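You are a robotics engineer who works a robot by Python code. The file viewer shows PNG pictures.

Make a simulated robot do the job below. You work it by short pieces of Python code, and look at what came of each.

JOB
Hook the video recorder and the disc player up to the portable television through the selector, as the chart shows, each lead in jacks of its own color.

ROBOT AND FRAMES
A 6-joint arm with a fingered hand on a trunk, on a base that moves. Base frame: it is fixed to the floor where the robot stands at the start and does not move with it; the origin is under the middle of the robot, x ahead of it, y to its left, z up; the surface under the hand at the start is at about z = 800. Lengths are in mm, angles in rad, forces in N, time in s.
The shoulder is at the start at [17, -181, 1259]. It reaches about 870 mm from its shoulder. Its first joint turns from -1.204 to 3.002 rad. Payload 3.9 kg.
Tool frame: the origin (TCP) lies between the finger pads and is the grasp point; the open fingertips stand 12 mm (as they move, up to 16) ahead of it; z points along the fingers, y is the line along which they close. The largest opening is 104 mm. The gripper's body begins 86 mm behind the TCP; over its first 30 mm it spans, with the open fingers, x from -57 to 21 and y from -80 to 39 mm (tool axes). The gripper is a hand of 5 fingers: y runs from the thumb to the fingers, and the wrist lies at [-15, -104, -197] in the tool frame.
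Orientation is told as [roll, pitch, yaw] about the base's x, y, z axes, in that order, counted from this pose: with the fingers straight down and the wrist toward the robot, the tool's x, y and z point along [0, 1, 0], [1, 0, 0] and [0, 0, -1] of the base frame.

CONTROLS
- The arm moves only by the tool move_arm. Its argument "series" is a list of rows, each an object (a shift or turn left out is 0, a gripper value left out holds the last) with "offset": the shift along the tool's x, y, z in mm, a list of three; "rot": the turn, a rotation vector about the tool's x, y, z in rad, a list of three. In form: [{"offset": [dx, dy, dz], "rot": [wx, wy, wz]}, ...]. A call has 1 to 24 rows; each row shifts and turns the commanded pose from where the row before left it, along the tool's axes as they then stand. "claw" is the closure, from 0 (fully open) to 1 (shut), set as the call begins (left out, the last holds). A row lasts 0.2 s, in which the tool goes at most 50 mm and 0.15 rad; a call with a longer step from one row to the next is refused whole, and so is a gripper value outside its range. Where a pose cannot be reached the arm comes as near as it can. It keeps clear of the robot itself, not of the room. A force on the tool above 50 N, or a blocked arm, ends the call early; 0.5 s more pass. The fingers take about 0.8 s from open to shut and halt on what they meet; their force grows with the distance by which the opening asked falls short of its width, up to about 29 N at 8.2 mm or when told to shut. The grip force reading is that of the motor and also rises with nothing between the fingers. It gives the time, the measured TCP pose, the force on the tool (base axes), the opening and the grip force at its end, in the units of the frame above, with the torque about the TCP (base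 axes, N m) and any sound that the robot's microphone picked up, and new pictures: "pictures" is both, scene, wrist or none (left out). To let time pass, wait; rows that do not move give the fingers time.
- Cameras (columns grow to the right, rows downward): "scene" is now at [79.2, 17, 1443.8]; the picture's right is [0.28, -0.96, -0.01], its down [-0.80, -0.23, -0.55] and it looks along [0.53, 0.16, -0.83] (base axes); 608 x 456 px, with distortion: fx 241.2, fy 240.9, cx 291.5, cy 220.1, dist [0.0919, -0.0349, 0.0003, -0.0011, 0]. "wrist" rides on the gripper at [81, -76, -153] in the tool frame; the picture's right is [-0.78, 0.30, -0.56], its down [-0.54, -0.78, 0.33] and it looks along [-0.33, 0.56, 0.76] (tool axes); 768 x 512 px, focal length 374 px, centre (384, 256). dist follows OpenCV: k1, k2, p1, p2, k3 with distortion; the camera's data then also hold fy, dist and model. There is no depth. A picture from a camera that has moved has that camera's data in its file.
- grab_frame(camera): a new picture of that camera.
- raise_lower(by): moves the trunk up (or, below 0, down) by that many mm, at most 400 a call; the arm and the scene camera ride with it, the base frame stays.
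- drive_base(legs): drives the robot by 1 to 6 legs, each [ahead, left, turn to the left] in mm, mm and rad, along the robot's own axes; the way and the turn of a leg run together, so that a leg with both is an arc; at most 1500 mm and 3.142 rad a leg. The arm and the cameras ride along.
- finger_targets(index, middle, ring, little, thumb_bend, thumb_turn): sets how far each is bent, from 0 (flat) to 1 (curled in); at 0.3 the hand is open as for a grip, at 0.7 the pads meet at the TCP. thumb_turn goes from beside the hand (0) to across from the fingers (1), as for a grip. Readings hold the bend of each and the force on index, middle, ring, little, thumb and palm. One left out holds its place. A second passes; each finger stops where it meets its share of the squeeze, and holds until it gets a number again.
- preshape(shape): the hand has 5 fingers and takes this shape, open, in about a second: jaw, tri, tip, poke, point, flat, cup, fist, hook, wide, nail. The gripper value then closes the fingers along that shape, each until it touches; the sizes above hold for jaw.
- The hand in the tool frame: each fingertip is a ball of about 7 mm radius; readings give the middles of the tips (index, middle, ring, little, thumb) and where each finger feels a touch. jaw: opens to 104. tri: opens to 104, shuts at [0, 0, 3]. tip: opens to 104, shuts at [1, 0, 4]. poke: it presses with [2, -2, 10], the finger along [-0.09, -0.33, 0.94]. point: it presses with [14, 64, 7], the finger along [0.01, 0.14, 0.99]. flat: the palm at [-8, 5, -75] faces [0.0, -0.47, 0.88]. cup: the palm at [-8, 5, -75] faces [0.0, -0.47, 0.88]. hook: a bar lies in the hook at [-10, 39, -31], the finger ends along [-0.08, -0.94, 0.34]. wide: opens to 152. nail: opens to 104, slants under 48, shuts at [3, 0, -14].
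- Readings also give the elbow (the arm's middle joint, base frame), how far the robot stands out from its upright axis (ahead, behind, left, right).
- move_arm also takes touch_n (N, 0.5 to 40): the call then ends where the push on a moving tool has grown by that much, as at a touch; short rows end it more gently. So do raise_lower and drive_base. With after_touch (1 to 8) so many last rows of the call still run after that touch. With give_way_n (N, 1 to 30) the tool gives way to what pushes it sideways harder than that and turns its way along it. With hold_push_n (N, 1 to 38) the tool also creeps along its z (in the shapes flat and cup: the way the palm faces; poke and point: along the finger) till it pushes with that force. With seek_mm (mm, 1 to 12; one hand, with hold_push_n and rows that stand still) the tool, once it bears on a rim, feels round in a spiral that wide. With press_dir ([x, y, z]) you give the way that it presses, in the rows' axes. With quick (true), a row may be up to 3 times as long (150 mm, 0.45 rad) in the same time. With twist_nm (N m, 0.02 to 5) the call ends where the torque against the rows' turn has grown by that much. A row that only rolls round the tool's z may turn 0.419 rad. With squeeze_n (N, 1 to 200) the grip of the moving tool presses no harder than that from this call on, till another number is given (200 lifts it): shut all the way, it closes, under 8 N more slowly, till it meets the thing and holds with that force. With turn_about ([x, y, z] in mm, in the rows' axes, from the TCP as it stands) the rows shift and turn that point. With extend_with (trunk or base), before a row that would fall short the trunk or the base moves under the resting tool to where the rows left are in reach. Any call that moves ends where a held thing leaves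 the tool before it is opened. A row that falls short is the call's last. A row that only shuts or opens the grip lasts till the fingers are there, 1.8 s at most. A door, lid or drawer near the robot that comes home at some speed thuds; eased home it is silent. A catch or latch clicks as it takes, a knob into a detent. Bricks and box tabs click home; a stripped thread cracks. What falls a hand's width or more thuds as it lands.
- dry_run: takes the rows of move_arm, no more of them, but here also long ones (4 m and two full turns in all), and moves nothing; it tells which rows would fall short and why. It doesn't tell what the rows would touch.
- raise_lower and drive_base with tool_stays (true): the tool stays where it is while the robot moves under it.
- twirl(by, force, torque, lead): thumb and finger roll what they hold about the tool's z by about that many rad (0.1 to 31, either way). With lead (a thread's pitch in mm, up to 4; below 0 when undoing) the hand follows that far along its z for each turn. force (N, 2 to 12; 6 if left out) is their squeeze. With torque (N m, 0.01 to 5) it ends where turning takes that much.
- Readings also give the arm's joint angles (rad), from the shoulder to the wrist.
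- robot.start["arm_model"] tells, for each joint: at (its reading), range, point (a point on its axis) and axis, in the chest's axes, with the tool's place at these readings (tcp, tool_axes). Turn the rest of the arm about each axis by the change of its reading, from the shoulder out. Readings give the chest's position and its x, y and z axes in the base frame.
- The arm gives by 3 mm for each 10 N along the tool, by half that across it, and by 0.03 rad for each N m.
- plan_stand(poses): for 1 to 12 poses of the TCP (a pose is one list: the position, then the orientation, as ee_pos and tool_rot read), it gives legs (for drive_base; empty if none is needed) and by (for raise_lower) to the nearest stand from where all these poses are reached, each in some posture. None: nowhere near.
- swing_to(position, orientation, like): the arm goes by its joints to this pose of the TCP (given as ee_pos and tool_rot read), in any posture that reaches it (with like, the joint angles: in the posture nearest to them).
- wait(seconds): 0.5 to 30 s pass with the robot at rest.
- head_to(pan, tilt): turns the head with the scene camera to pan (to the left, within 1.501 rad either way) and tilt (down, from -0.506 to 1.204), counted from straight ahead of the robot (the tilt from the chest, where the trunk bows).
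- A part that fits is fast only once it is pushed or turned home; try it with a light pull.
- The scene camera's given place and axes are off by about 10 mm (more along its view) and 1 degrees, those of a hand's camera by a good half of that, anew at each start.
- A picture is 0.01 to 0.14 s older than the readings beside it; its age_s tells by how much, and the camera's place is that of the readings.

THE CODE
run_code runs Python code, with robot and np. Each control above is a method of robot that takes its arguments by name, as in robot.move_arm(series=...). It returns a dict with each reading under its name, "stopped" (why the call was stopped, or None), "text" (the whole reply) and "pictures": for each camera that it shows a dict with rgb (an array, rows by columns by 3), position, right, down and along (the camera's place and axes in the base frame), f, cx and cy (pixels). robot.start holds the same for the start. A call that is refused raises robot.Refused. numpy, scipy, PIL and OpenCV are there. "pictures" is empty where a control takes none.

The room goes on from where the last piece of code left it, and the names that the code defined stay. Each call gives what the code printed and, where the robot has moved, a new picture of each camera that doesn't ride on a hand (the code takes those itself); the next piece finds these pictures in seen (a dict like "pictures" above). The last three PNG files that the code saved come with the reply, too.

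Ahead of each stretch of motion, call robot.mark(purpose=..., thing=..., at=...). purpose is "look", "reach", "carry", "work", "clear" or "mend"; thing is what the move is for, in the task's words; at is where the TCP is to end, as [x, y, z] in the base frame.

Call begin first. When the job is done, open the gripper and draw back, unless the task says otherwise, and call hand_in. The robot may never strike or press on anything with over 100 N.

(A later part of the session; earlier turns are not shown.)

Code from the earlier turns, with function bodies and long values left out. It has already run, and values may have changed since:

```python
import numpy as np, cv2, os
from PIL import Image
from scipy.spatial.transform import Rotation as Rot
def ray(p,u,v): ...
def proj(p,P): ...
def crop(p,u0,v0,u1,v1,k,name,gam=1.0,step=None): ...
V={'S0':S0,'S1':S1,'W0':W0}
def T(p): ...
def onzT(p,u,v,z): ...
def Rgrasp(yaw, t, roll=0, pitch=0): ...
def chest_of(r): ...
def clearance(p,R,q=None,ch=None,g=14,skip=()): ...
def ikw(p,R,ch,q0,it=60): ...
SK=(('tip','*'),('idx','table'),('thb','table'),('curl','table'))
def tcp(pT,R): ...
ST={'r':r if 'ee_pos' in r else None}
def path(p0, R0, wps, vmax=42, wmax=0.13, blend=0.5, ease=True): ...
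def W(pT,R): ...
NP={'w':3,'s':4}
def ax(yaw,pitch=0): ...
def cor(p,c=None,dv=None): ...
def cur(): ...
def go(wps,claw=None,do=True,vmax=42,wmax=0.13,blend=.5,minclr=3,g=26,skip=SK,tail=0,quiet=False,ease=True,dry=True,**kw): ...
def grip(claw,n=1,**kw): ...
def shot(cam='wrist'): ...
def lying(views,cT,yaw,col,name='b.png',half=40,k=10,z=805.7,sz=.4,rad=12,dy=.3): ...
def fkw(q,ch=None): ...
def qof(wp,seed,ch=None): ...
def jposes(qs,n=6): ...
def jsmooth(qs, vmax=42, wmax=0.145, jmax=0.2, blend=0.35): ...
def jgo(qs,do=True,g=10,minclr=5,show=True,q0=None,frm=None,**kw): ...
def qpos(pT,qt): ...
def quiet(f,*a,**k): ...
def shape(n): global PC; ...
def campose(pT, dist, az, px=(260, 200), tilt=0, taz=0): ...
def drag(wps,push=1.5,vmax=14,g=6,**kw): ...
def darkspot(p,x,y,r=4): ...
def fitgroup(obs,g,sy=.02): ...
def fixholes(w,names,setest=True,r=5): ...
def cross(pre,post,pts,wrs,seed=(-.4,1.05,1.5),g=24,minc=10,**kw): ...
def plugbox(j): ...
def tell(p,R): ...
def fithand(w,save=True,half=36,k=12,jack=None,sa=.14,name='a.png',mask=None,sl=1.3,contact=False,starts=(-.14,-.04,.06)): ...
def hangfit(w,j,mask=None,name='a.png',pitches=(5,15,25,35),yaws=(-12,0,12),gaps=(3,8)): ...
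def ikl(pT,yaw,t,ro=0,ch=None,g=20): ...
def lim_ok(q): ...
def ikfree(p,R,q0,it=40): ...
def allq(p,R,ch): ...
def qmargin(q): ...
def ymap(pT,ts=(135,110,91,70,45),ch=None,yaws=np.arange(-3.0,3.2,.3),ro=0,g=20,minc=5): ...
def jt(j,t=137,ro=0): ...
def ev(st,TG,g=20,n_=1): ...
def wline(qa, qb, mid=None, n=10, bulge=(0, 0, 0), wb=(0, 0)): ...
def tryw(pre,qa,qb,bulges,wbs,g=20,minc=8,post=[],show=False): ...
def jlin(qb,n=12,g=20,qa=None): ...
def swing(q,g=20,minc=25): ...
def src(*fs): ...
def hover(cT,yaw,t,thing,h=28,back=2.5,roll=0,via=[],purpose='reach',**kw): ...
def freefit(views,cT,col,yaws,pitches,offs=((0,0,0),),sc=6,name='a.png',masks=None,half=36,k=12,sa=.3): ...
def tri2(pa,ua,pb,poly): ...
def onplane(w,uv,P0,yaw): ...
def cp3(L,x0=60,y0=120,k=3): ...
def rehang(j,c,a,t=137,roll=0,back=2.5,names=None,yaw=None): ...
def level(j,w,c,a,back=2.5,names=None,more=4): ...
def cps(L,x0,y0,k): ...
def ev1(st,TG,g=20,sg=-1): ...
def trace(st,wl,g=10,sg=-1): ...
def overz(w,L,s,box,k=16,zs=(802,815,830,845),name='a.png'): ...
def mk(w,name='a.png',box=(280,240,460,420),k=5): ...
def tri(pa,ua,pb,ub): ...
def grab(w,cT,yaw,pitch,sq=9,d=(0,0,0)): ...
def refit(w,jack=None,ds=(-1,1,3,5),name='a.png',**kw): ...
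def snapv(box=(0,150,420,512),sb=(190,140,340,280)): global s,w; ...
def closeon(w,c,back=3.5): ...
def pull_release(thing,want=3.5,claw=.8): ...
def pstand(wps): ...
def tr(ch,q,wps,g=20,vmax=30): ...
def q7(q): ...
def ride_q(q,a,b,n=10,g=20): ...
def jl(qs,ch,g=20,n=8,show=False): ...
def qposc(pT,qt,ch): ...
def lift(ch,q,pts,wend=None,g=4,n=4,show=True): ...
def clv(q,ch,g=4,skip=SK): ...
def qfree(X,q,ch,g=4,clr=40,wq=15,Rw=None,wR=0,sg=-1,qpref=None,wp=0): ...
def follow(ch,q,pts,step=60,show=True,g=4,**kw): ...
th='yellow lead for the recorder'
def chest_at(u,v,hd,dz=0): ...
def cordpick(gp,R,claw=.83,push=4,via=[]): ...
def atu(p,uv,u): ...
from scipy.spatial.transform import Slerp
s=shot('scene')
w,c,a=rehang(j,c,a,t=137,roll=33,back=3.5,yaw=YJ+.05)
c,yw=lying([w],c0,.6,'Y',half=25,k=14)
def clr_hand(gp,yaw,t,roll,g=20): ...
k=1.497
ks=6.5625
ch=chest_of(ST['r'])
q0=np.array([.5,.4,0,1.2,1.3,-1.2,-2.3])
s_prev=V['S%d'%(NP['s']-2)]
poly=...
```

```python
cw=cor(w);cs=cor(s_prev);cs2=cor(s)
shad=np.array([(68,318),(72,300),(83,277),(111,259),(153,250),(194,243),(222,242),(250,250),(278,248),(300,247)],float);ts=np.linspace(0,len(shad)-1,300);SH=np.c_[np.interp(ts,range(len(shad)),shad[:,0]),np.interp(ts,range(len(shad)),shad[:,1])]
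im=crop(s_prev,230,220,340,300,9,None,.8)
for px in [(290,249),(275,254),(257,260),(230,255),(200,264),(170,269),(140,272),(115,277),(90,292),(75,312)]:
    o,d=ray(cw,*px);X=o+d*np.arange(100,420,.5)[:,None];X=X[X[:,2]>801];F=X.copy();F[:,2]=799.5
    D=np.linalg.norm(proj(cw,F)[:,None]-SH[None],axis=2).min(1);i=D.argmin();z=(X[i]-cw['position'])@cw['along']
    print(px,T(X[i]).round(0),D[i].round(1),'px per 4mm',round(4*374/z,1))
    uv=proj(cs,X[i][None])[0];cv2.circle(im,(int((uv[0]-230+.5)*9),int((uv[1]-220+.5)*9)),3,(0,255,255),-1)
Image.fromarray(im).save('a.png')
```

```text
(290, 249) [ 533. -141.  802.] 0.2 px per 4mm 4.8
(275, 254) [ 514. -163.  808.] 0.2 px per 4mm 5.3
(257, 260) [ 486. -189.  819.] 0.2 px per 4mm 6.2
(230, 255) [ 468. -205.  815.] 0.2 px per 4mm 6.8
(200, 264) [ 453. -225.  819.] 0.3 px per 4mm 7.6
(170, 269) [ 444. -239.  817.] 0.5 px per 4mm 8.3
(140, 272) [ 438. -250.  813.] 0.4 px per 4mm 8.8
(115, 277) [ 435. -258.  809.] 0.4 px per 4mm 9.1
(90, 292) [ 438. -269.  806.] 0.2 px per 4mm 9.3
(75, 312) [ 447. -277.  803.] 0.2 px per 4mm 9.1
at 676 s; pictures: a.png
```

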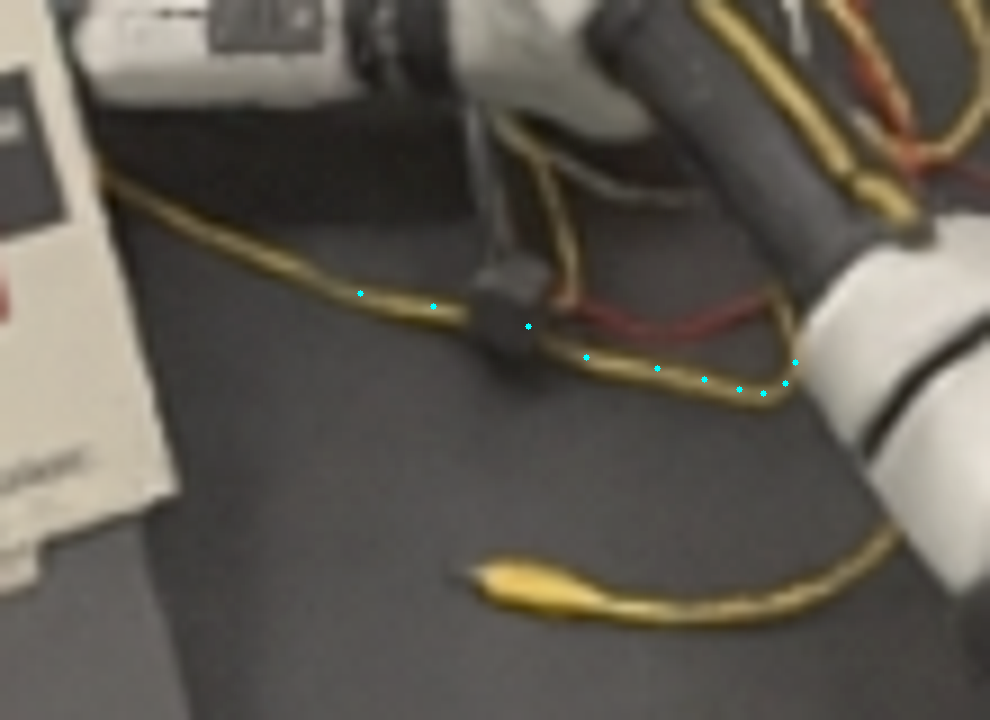

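```python
ch=chest_of(ST['r']);q0=np.array([.2,.6,0,1.6,1.4,-1.3,-2.1])
for yaw,t,roll in [(.7,145,-8),(.7,150,0),(.6,145,-10),(.55,150,-5),(.7,155,-5)]:
  for P_ in ([475,-198,850],[475,-198,816],[385,-210,828]):
    R=Rgrasp(yaw,t,roll);p,R=W(P_,R);q,e=ikw(p,R,ch,q0,it=150)
    print(yaw,t,roll,P_,round(e,1),q[[0,1,3,4,5,6]].round(2),[x for x in clearance(p,R,q,ch,20,SK) if x[1:]!=('tip','table')][:2],'cam',T(p+R@[85,-83,-163]).round(0),'thb',T(p+R@[0,-30,-45]).round(0))
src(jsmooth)
```

```text
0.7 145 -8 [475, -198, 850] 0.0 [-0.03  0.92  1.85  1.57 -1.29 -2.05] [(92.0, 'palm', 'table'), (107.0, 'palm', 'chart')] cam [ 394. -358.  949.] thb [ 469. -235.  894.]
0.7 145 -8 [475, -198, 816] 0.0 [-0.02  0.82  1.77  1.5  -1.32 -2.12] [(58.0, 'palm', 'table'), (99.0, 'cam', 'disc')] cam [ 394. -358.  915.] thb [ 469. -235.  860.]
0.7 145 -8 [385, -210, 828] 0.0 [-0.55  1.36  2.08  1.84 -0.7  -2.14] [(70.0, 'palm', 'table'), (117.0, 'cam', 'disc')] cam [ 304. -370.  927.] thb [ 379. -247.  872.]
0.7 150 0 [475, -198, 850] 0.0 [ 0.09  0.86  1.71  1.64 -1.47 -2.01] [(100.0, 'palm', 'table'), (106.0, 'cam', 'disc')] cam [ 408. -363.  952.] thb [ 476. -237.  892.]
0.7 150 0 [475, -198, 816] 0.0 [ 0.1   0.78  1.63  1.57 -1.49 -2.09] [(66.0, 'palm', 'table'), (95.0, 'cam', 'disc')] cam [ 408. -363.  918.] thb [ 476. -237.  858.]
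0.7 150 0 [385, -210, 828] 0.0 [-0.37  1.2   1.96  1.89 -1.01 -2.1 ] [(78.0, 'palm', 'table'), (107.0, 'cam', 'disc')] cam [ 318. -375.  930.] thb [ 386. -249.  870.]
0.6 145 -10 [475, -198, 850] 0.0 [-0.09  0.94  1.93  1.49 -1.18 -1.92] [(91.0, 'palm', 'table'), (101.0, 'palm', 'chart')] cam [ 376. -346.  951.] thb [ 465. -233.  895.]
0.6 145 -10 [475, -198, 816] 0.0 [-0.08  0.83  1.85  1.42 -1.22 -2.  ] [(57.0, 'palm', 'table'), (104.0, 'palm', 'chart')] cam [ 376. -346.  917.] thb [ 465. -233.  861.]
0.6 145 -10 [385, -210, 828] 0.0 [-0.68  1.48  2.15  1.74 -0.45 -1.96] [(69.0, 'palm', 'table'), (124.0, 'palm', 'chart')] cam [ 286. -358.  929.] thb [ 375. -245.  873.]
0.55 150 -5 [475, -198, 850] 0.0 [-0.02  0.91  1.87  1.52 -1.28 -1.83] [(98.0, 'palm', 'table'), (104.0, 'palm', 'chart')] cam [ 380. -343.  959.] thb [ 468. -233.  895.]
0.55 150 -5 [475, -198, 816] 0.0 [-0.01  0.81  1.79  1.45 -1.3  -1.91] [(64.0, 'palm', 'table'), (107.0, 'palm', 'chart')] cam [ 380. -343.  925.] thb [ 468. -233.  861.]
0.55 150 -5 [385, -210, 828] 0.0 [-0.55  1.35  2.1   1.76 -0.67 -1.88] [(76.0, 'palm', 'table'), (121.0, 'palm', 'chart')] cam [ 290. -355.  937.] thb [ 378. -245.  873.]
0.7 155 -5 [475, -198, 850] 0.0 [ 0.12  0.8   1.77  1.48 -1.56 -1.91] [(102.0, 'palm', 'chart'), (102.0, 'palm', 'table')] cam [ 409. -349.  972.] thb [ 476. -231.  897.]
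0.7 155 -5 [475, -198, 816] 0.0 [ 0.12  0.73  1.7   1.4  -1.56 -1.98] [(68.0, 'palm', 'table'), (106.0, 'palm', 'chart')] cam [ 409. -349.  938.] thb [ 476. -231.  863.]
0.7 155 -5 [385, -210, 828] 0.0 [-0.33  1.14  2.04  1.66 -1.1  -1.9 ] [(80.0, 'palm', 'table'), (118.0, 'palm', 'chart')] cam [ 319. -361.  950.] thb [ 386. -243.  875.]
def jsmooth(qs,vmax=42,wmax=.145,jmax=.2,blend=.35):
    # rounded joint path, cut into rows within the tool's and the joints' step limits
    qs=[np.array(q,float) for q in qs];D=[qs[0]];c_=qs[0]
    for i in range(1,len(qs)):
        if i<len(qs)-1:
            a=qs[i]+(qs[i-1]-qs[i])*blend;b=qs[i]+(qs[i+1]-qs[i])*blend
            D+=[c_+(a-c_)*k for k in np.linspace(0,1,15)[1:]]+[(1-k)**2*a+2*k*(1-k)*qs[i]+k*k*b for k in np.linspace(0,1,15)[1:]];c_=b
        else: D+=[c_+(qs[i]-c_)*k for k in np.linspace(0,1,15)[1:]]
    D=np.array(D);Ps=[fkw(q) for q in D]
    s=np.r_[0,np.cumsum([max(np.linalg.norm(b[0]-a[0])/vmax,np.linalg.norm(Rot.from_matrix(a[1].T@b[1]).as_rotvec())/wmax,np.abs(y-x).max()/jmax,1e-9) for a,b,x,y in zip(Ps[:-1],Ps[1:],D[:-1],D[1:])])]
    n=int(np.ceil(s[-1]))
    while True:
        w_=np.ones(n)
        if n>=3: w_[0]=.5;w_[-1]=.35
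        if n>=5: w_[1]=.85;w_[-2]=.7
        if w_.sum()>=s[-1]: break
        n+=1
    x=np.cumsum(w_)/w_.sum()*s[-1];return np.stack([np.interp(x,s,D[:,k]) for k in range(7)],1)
at 676 s; pictures: none, as the robot has not moved
```

```python
Rc=Rgrasp(.7,155,-5);qh,e=ikw(*W([475,-198,852],Rc),ch,q0,it=150)
ps=jgo([qh],do=False,g=24)
```

```text
rows 14 [(67.0, 'palm', 'table', 7), (102.0, 'palm', 'chart', 13), (110.0, 'idx', 'p_i2Y', 4), (110.0, 'thb', 'disc', 5)]
   [ 493.   -245.    915.     -0.05  -19.     26.  ] [-0.68  1.2   2.11 -0.09 -0.35 -0.39]
   [ 525.   -318.    900.     -0.23  -26.     22.  ] [-0.51  1.12  2.04  0.23 -0.6  -0.71]
   [ 522.   -351.    863.     -0.17  -32.      8.  ] [-0.31  1.02  1.96  0.62 -0.9  -1.08]
   [ 506.  -323.   835.     0.1  -28.    -5. ] [-0.15  0.94  1.89  0.94 -1.14 -1.38]
   [ 493.   -275.    830.      0.36  -19.    -12.  ] [-0.03  0.88  1.84  1.18 -1.33 -1.62]
   [ 481.   -224.    841.      0.58   -9.    -12.  ] [ 0.07  0.83  1.8   1.38 -1.49 -1.81]
   [ 475.  -198.   852.     0.7   -5.   -10. ] [ 0.12  0.81  1.78  1.48 -1.56 -1.9 ]
every row is in reach
at 676 s; pictures: scene
```

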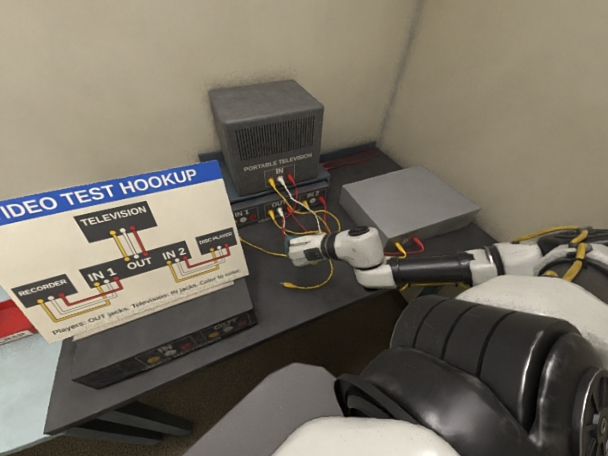

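```python
p,R=cur();Rm=Slerp([0,1],Rot.from_matrix([R,Rc]))(0.6).as_matrix()
wps=[W([478,-192,900],Rm),W([475,-198,852],Rc)]
ps=path(p,R,wps,12,.045,.5,True);q=np.array(ST['r']['joint angles'])
for pr in ps:
    q,e=ikw(*pr,ch,q,it=150);print(tell(*pr),q[[0,1,3,4,5,6]].round(2),round(e,1))
```

```text
[ 459.   -200.    913.      0.11  -15.     23.  ] [-0.77  1.27  2.15 -0.23 -0.21 -0.24] 1.1
[ 461.   -200.    912.      0.14  -15.     22.  ] [-0.77  1.32  2.14 -0.19 -0.19 -0.24] 1.8
[ 463.   -199.    911.      0.18  -15.     20.  ] [-0.78  1.38  2.12 -0.15 -0.16 -0.22] 2.6
[ 464.   -198.    910.      0.21  -15.     18.  ] [-0.75  1.47  1.98 -0.76  0.01  0.48] 3.0
[ 466.   -197.    908.      0.25  -15.     16.  ] [-0.68  1.47  1.92 -0.98  0.13  0.73] 1.1
[ 468.   -197.    907.      0.28  -14.     14.  ] [-0.74  1.53  1.94 -0.69  0.11  0.47] 0.0
[ 470.   -196.    906.      0.32  -14.     12.  ] [-0.77  1.59  1.96 -0.47  0.11  0.3 ] 0.0
[ 471.   -195.    904.      0.35  -14.     10.  ] [-0.8   1.64  1.96 -0.32  0.13  0.19] 0.0
[ 473.   -194.    903.      0.39  -13.      8.  ] [-0.82  1.69  1.95 -0.2   0.16  0.11] 0.0
[ 474.   -194.    900.      0.42  -13.      6.  ] [-0.84  1.74  1.93 -0.11  0.19  0.05] 0.0
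[ 476.   -193.    898.      0.45  -12.      4.  ] [-0.86  1.8   1.92 -0.03  0.23  0.  ] 0.0
[ 477.   -193.    895.      0.49  -11.      3.  ] [-0.88  1.85  1.89  0.04  0.28 -0.03] 0.0
[ 477.   -193.    891.      0.52  -11.      1.  ] [-0.91  1.9   1.87  0.1   0.33 -0.06] 0.0
[ 477.   -194.    885.      0.55  -10.     -1.  ] [-0.95  1.96  1.84  0.16  0.38 -0.09] 0.0
[ 477.   -195.    878.      0.58   -9.     -3.  ] [-0.98  2.01  1.8   0.21  0.43 -0.11] 0.0
[ 476.   -195.    872.      0.61   -8.     -5.  ] [-1.02  2.05  1.76  0.25  0.49 -0.12] 0.0
[ 476.   -196.    865.      0.64   -7.     -7.  ] [-1.06  2.1   1.72  0.28  0.54 -0.13] 0.0
[ 475.   -197.    859.      0.67   -6.     -8.  ] [-1.1   2.14  1.68  0.3   0.6  -0.13] 0.0
[ 475.   -198.    854.      0.69   -5.    -10.  ] [-1.13  2.17  1.64  0.31  0.64 -0.13] 0.0
[ 475.  -198.   852.     0.7   -5.   -10. ] [-1.14  2.19  1.63  0.32  0.66 -0.13] 0.0
at 676 s; pictures: none, as the robot has not moved
```

```python
qa,e=ikw(*W([485,-192,918],Rgrasp(.05,132,-10)),ch,np.array([-.4,.9,0,2.1,.6,-.7,-1.1]),it=200);print(qa.round(2),e)
qb,e=ikw(*W([480,-194,895],Rgrasp(.35,147,-6)),ch,np.array([-.1,.9,0,2.,1.1,-1.1,-1.5]),it=200);print(qb.round(2),e)
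ps=jgo([qa,qb,qh],do=False,g=24)
```

```text
[-0.43  1.09  0.    2.26  0.72 -0.63 -0.96] 0.01140351989241795
[-0.16  1.11  0.    2.07  1.48 -0.96 -1.52] 0.0016706270821231787
rows 13 [(94.0, 'palm', 'chart', 5), (104.0, 'palm', 'table', 12), (116.0, 'curl', 'rec', 6)]
   [ 482. -214.  924.    0.  -14.   24.] [-0.67  1.2   2.18  0.01 -0.33 -0.43]
   [ 493.   -215.    923.     -0.03  -12.     19.  ] [-0.54  1.14  2.23  0.4  -0.5  -0.73]
   [ 490.   -204.    909.      0.06  -11.     11.  ] [-0.4   1.1   2.23  0.8  -0.66 -1.02]
   [ 487.   -204.    892.      0.21  -10.      2.  ] [-0.26  1.1   2.14  1.2  -0.84 -1.32]
   [ 484.   -206.    878.      0.44   -8.     -5.  ] [-0.07  1.01  1.97  1.48 -1.16 -1.65]
   [ 477.   -202.    855.      0.65   -6.    -10.  ] [ 0.09  0.84  1.81  1.48 -1.5  -1.86]
every row is in reach
at 676 s; pictures: scene
```

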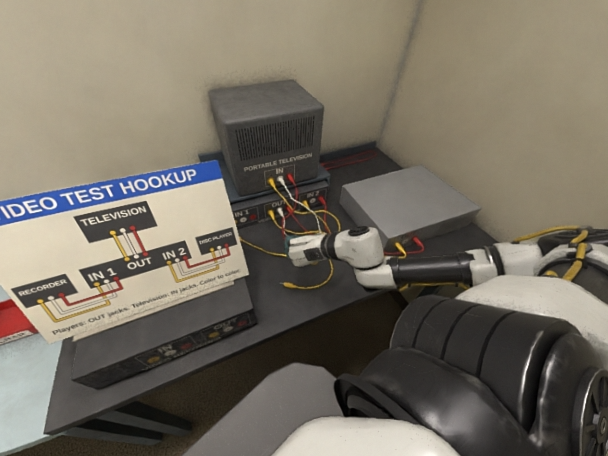

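```python
robot.mark(purpose='mend',thing=th+', its cord',at=tcp(np.array([475.,-198,816]),Rc).tolist())
w0=w
r=jgo([qa,qb,qh],g=24,show=False)
snapv((100,150,500,512),(230,180,390,330))
```

```text
rows 13 [(94.0, 'palm', 'chart', 5), (104.0, 'palm', 'table', 12), (116.0, 'curl', 'rec', 6)]
t 678.9 | pinch [ 475.5 -197.2  851.5] F [0.2 0.7 0.1] gap 25.0 grip 0.1 ff [0.1, 0.1, 0.0, 0.0, 0.0, 0.1] q [ 0.11  0.81  1.8   1.48 -1.55 -1.88]
   >> stops so far: 1
at 679 s; pictures: scene, a.png, b.png
```

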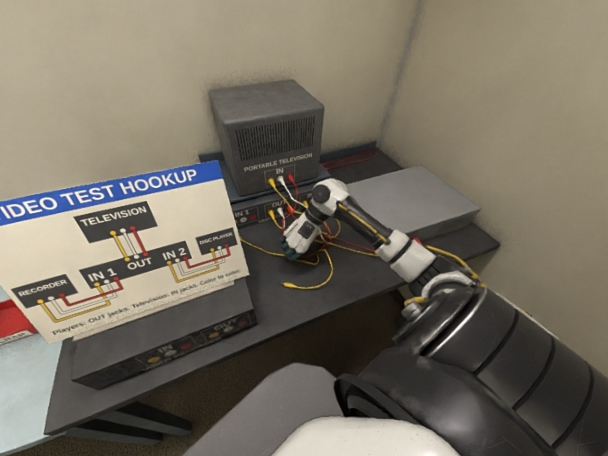

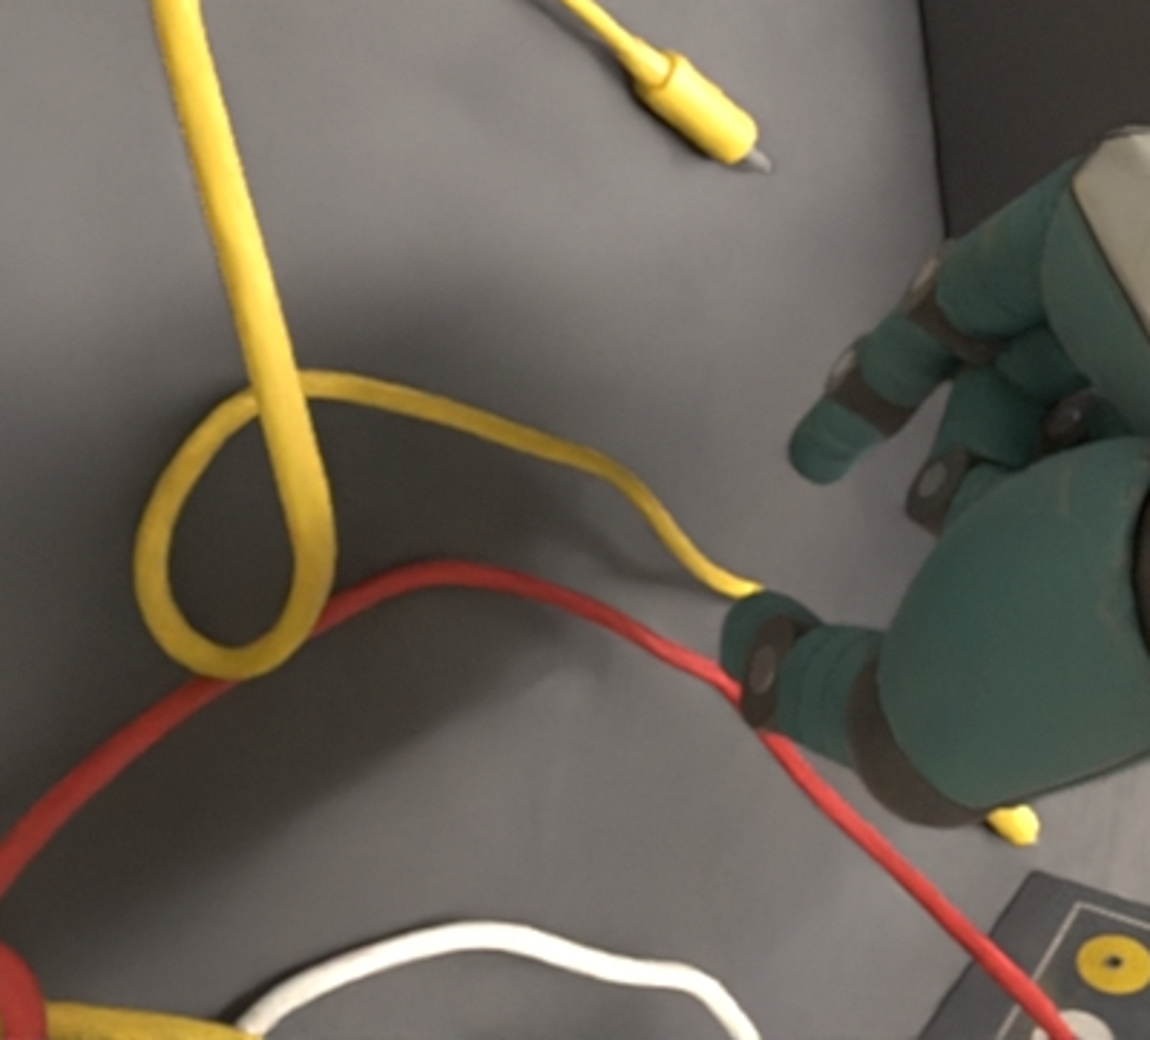

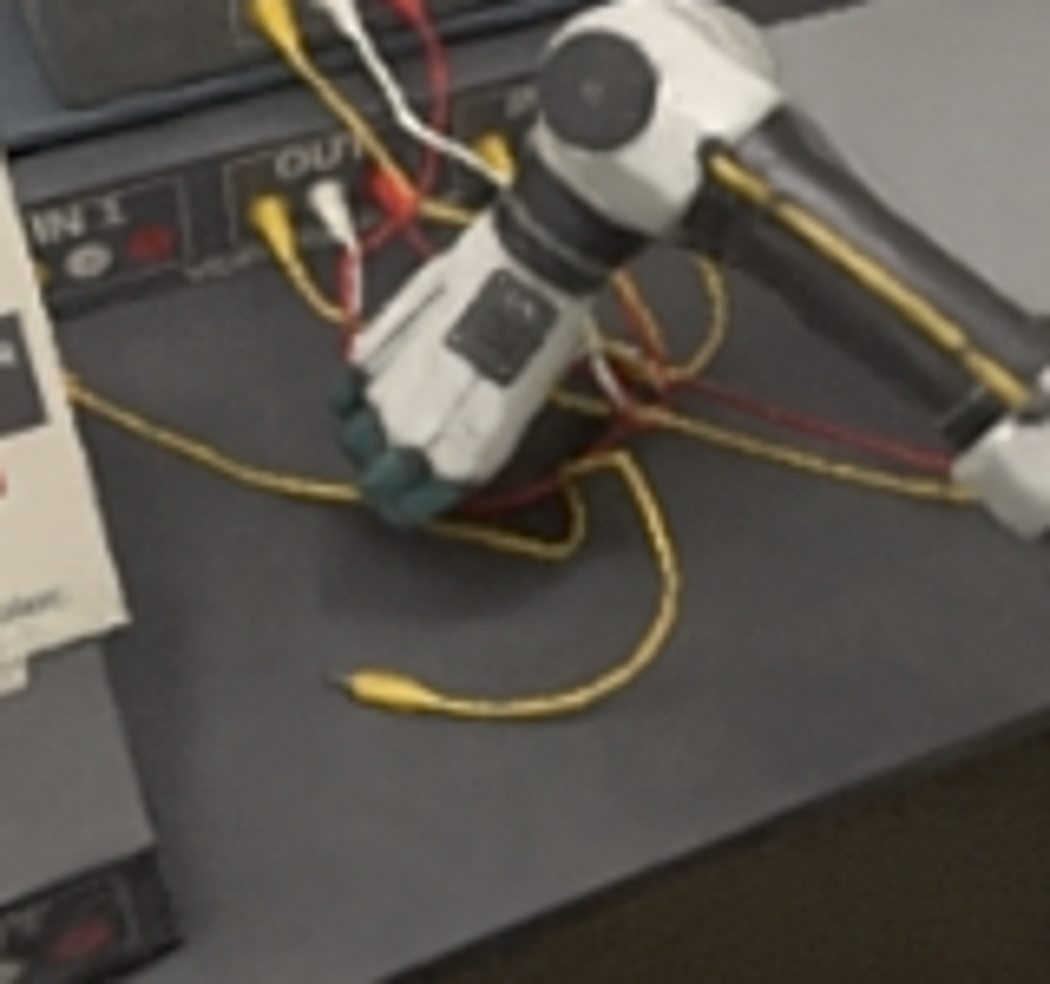

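```python
k2=2.875
polyw0=[(348,262),(320,254),(295,248),(275,254),(257,260),(230,255),(200,264),(170,269),(140,272),(115,277),(90,292),(75,312)]
tri2(w,[(100+x/k2,150+y/k2) for x,y in [(330,385),(420,403),(500,432),(560,450),(605,467),(650,507),(690,560),(740,588)]],w0,polyw0)
print('red');polyr=[(x/3.6,220+y/3.6) for x,y in [(200,760),(270,610),(360,500),(470,375),(600,255),(700,228),(800,230),(950,268),(1010,345),(1078,420)]]
tri2(w,[(100+x/k2,150+y/k2) for x,y in [(200,690),(350,602),(440,572),(540,590),(630,628),(720,680),(800,770)]],w0,polyr)
```

```text
(214.7826086956522, 283.9130434782609) [ 436. -253.  812.] 0.3
(246.08695652173913, 290.17391304347825) [ 442. -242.  816.] 0.2
(273.9130434782609, 300.2608695652174) [ 451. -229.  818.] 0.3
(294.7826086956522, 306.52173913043475) [ 458. -217.  818.] 0.4
(310.4347826086956, 312.4347826086956) [ 464. -207.  818.] 0.4
(326.0869565217391, 326.3478260869565) [ 475. -198.  818.] 0.4
(340.0, 344.7826086956522) [ 491. -186.  815.] 0.1
(357.39130434782606, 354.52173913043475) [ 506. -168.  812.] 0.2
red
(169.56521739130434, 390.0) [ 474. -279.  810.] 0.2
(221.73913043478262, 359.3913043478261) [ 473. -254.  806.] 0.3
(253.04347826086956, 348.95652173913044) [ 475. -237.  805.] 0.1
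(287.82608695652175, 355.2173913043478) [ 484. -220.  810.] 0.2
(319.1304347826087, 368.4347826086956) [ 496. -208.  819.] 0.4
(350.4347826086956, 386.52173913043475) [ 510. -196.  829.] 0.2
(378.2608695652174, 417.82608695652175) [ 523. -198.  848.] 0.2
at 679 s; pictures: none, as the robot has not moved
```

```python
Rc2=Rgrasp(.78,155,-5)
r=go([W([462,-208,832],Rc2),W([461,-209,816.5],Rc2)],claw=.85,vmax=14,g=16,minclr=0,quiet=True,tail=1)
r=grip(1.0,n=3,squeeze_n=12)
w=shot();crop(w,200,200,500,450,3.6,'a.png',.8)
```

```text
t 680.3 | pinch [ 460.5 -208.1  816.8] F [-0.1 -0.2 -0.3] gap 14.8 grip 0.0 ff [0.1, 0.0, 0.0, 0.0, 0.0, 0.0] q [ 0.08  0.78  1.73  1.46 -1.57 -2.04]
   >> stops so far: 1
t 681.9 | pinch [ 460.5 -208.2  817. ] F [-0.2 -0.8 -0.6] gap 0.0 grip 12.2 ff [0.0, 0.0, 0.0, 0.0, 0.0, 0.1] q [ 0.08  0.78  1.73  1.46 -1.57 -2.04]
   >> stops so far: 1
at 682 s; pictures: scene, a.png
```

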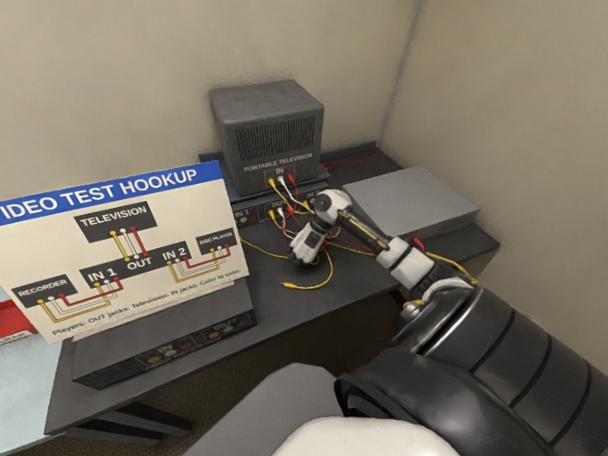

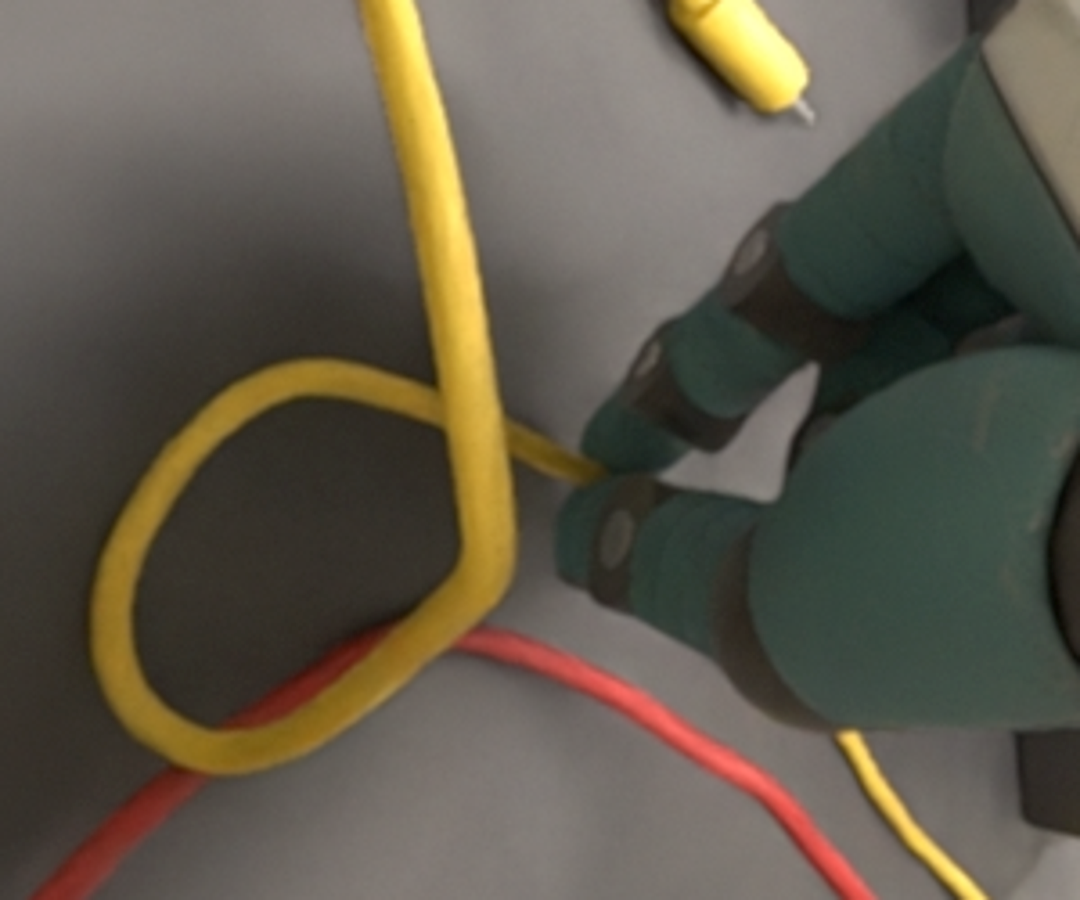

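```python
wps=[W([420,-218,830],Rgrasp(.7,160,-2)),W([358,-208,836],Rgrasp(.6,166,0))]
robot.mark(purpose='mend',thing=th+', draw the plug into the lane',at=wps[-1][0].tolist())
r=go(wps,g=4,vmax=16,minclr=10)
snapv((0,0,768,512),(230,180,390,330))
```

```text
rows 9 ik err 0.0 jump 0.06 q end [-0.32  1.14  0.    2.07  1.69 -1.19 -1.66] [(71.0, 'palm', 'table', 0), (99.0, 'cam', 'disc', 0), (114.0, 'palm', 'chart', 0), (119.0, 'palm', 'rec', 8)]
t 684.7 | pinch [ 355.6 -209.4  837.2] F [0.4 0.1 1.1] gap 0.0 grip 11.7 ff [0.1, 0.0, 0.1, 0.0, 0.0, 0.1] q [-0.33  1.17  2.09  1.7  -1.17 -1.65]
   >> stops so far: 1
at 685 s; pictures: scene, a.png, b.png
```

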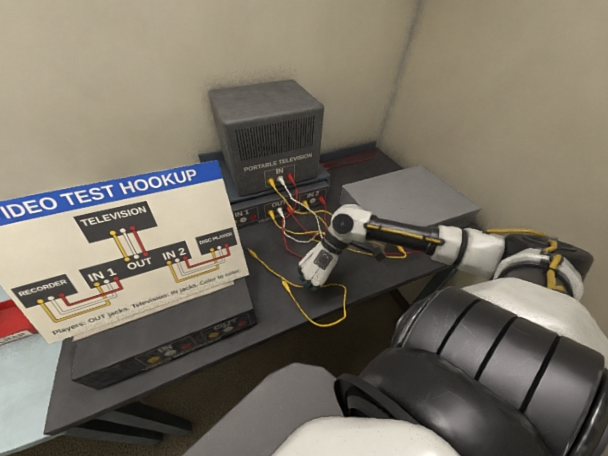

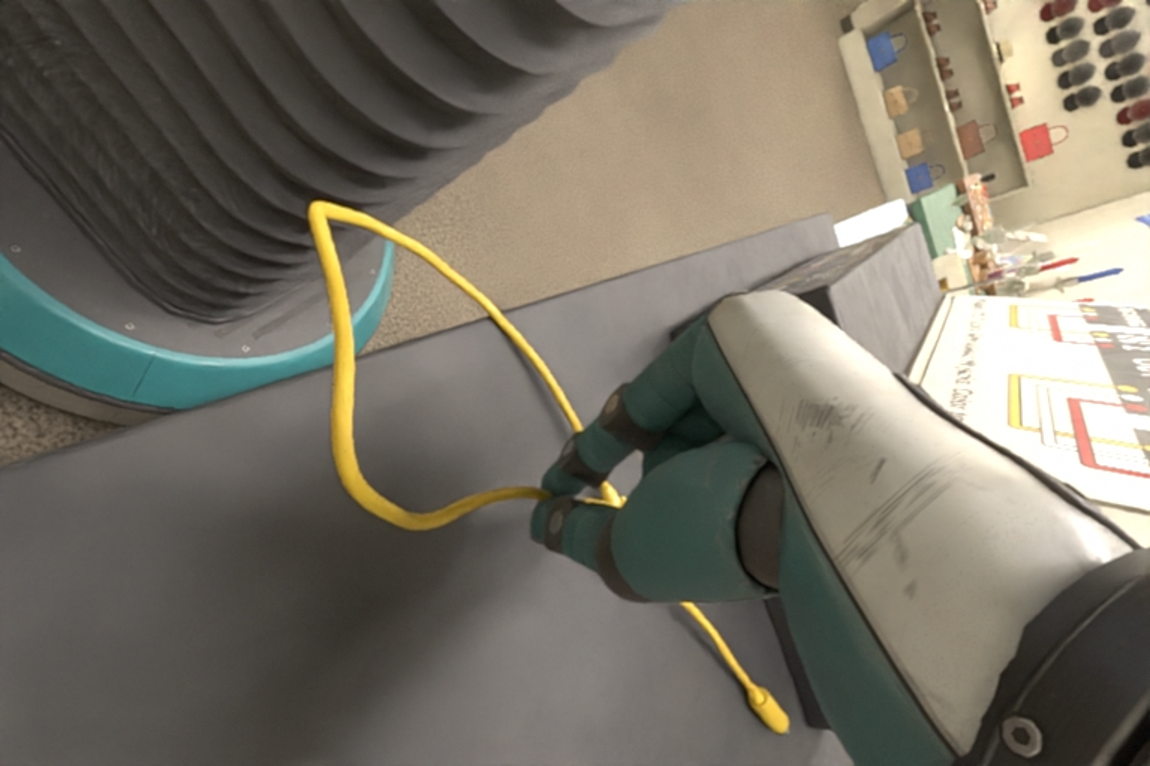

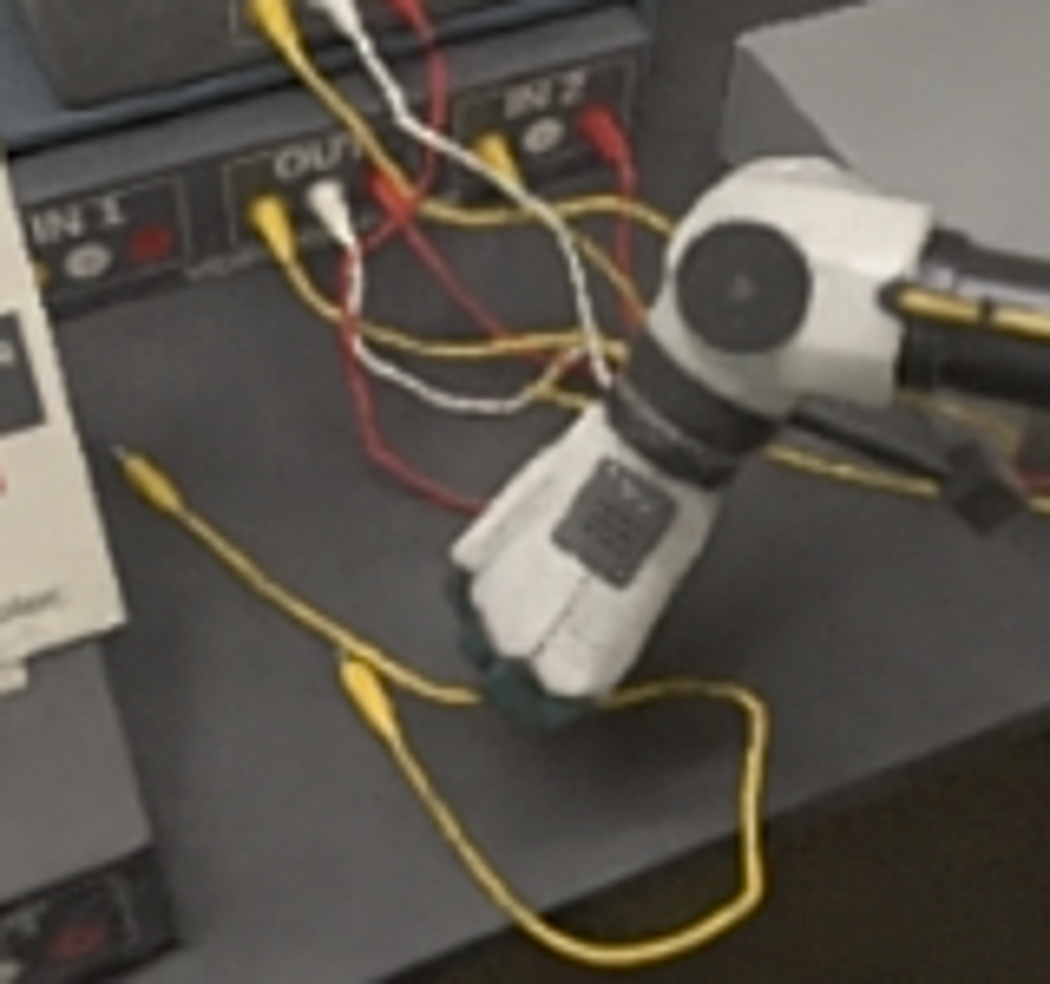

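```python
c0=onzT(w,768/k,708/k,806);print(c0,onzT(s,230+152/ks,180+483/ks,806))
c,yw=lying([w],c0,.4,'Y',half=25,k=14)
for t,roll in [(137,0),(137,6),(137,12)]:
    gp=c-2.5*ax(yw);gp[2]=807.5;p,R=W(gp,Rgrasp(yw,t,roll));q,e=ikw(p,R,ch,q0,it=150);print(t,roll,round(e,1),q[[0,1,3,4,5,6]].round(2),[x for x in clearance(p,R,q,ch,20,SK) if x[1:]!=('tip','table')][:3])
```

```text
[547.334 -86.046 806.   ] [544.166 -89.682 806.   ]
Traceback (most recent call last):
  File "code418", line 2, in <module>
    c,yw=lying([w],c0,.4,'Y',half=25,k=14)
         ~~~~~^^^^^^^^^^^^^^^^^^^^^^^^^^^^
  File "code76", line 4, in lying
    cT,yaw=coarse(views[0],cT,yaw,col,z,rad,dy)
           ~~~~~~^^^^^^^^^^^^^^^^^^^^^^^^^^^^^^
  File "code74", line 6, in coarse
    c=B([cT[0],cT[1],z]);a=B(ax(yw));X,Q=contour(c,a,cp['position']);K=contour.K;X=X[K!=1];Q=Q[K!=1]
                                         ~~~~~~~^^^^^^^^^^^^^^^^^^^^
  File "code110", line 3, in contour
    sh=sh or SH;L,r,r1,r2,Lr=sh['L'],sh['r'],sh['r1'],sh['r2'],sh['Lr']
                             ~~^^^^^
IndexError: only integers, slices (`:`), ellipsis (`...`), numpy.newaxis (`None`) and integer or boolean arrays are valid indices
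at 685 s; pictures: none, as the robot has not moved
```

```python
import linecache
SH=dict(L=26.4,r=6.05,r1=3.8,r2=2.4,Lr=9.5)
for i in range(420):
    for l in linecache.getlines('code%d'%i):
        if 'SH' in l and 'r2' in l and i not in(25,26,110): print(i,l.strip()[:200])
c,yw=lying([w],c0,.4,'Y',half=25,k=14)
for t,roll in [(137,0),(137,6),(137,12)]:
    gp=c-2.5*ax(yw);gp[2]=807.5;p,R=W(gp,Rgrasp(yw,t,roll));q,e=ikw(p,R,ch,q0,it=150);print(t,roll,round(e,1),q[[0,1,3,4,5,6]].round(2),[x for x in clearance(p,R,q,ch,20,SK) if x[1:]!=('tip','table')][:3])
```

```text
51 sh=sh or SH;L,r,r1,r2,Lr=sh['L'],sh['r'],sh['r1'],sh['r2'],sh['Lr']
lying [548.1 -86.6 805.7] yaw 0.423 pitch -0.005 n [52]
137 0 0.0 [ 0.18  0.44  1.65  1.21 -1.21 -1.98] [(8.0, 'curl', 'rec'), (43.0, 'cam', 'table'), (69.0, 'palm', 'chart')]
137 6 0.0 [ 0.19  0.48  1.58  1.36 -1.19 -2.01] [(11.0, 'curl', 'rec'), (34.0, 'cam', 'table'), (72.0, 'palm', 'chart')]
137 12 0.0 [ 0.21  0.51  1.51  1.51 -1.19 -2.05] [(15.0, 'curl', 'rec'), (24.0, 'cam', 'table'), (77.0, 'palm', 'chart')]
at 685 s; pictures: b.png
```

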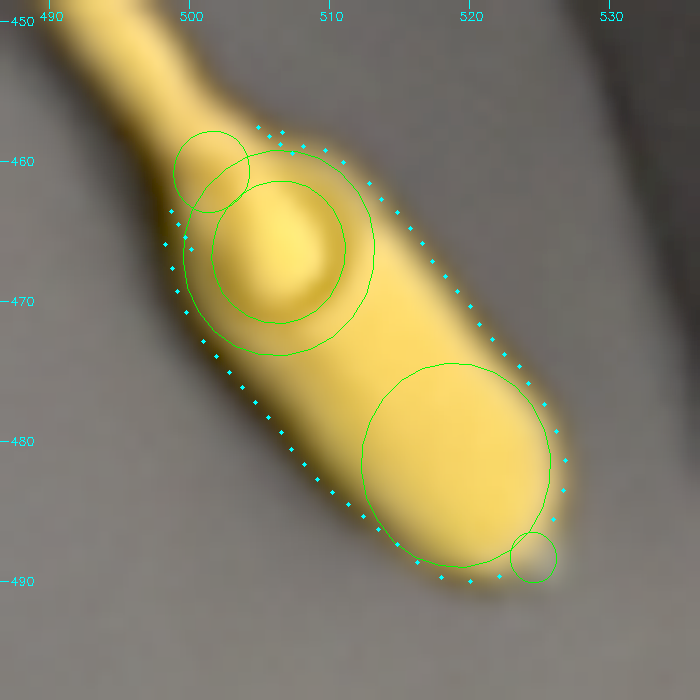

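```python
robot.mark(purpose='clear',thing=th,at=tcp(np.array([380.,-195,880]),cur()[1]).tolist())
r=grip(.55,n=2)
r=go([W([385,-195,885],Rgrasp(.55,160,0))],g=48,quiet=True)
snapv((0,0,768,512),(230,180,390,330))
```

```text
t 686.8 | pinch [ 356.9 -208.7  836.4] F [ 0.1 -1.1  0.1] gap 47.7 grip 0.0 ff [0.0, 0.1, 0.1, 0.0, 0.0, 0.0] q [-0.32  1.15  2.09  1.69 -1.18 -1.64]
   >> stops so far: 1
t 687.6 | pinch [ 386.3 -194.7  884. ] F [-0.8  0.  -0.2] gap 47.7 grip 0.0 ff [0.0, 0.0, 0.0, 0.0, 0.0, 0.0] q [-0.37  1.43  2.15  1.88 -0.88 -1.65]
   >> stops so far: 1
at 688 s; pictures: scene, a.png, b.png
```

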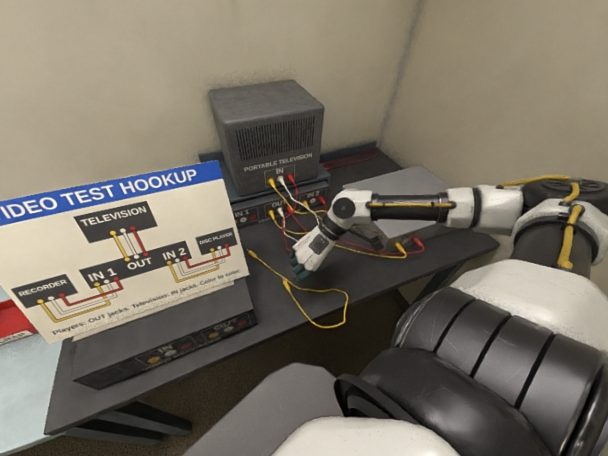

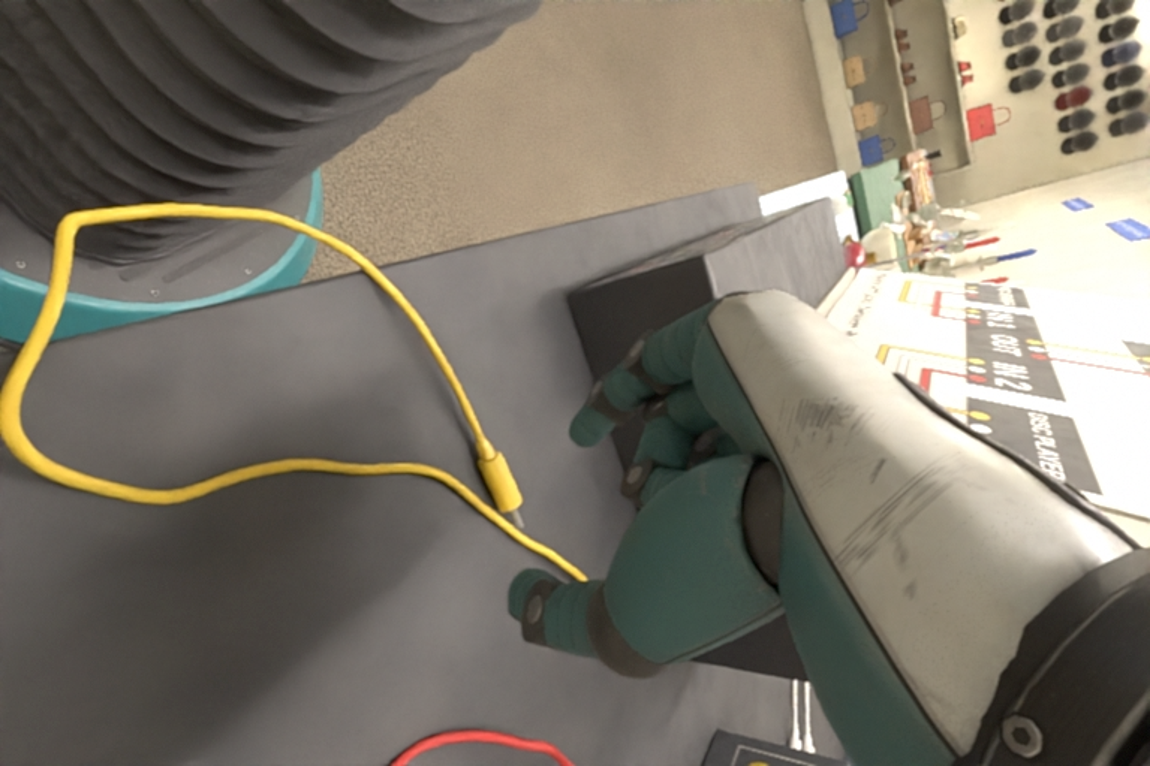

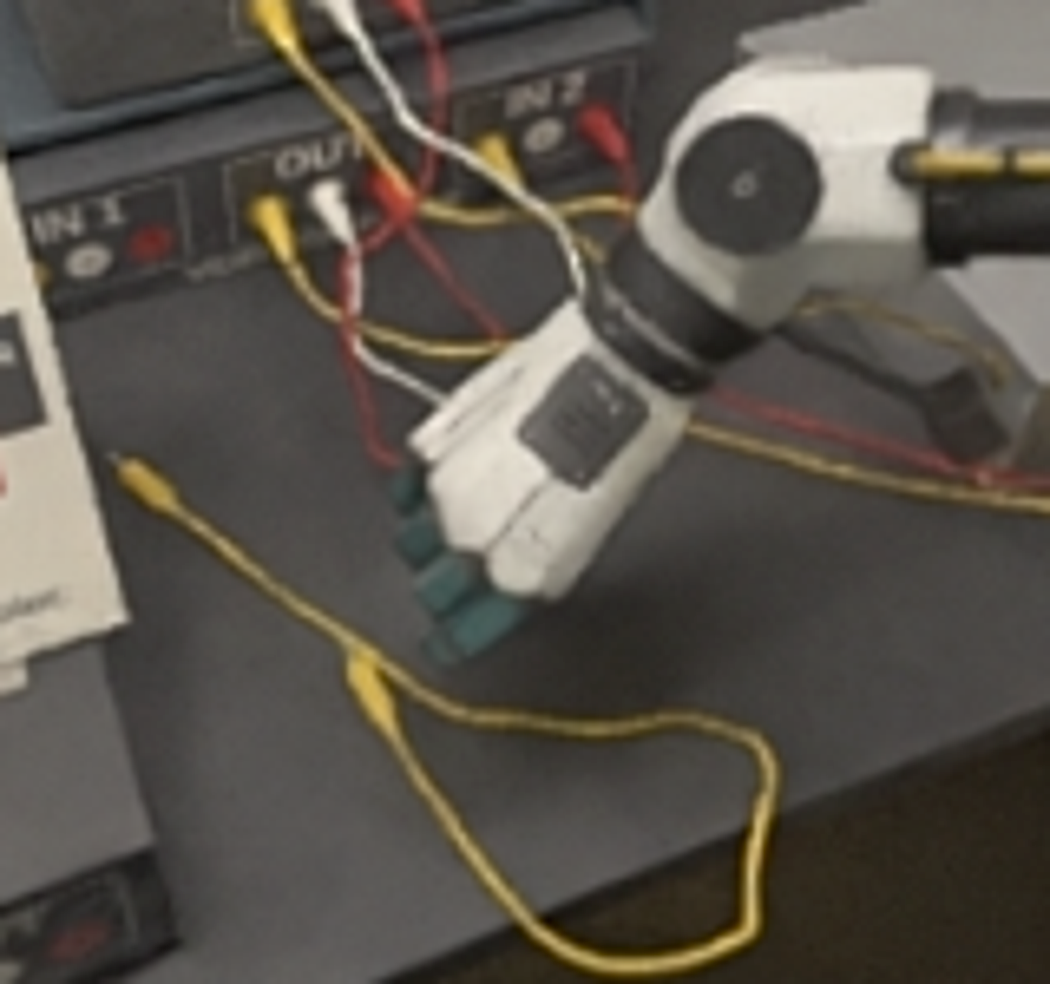

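```python
r=hover([544,-92,806],.46,138,th,via=[W([490,-135,875],Rgrasp(.5,146,0))],purpose='mend')
w=shot();crop(w,150,150,650,512,2.2,'a.png',.8)
c,yw=lying([w],[546,-86,806],.46,'Y',half=30,k=12)
```

```text
rows 7 ik err 0.0 jump 0.19 q end [ 0.18  0.5   0.    1.72  1.26 -1.27 -1.92] [(15.0, 'curl', 'rec', 6), (52.0, 'palm', 'chart', 3), (74.0, 'cam', 'table', 6)]
t 690.0 | pinch [541.6 -92.2 837.7] F [1.2 0.1 0.8] gap 18.4 grip 0.1 ff [0.1, 0.0, 0.0, 0.0, 0.0, 0.1] q [ 0.18  0.49  1.74  1.24 -1.27 -1.9 ]
   >> stops so far: 1
   miss [-0.1  0.9  2.5]
lying [546.3 -85.2 805.7] yaw 0.454 pitch 0.005 n [50]
at 690 s; pictures: scene, a.png, b.png
```

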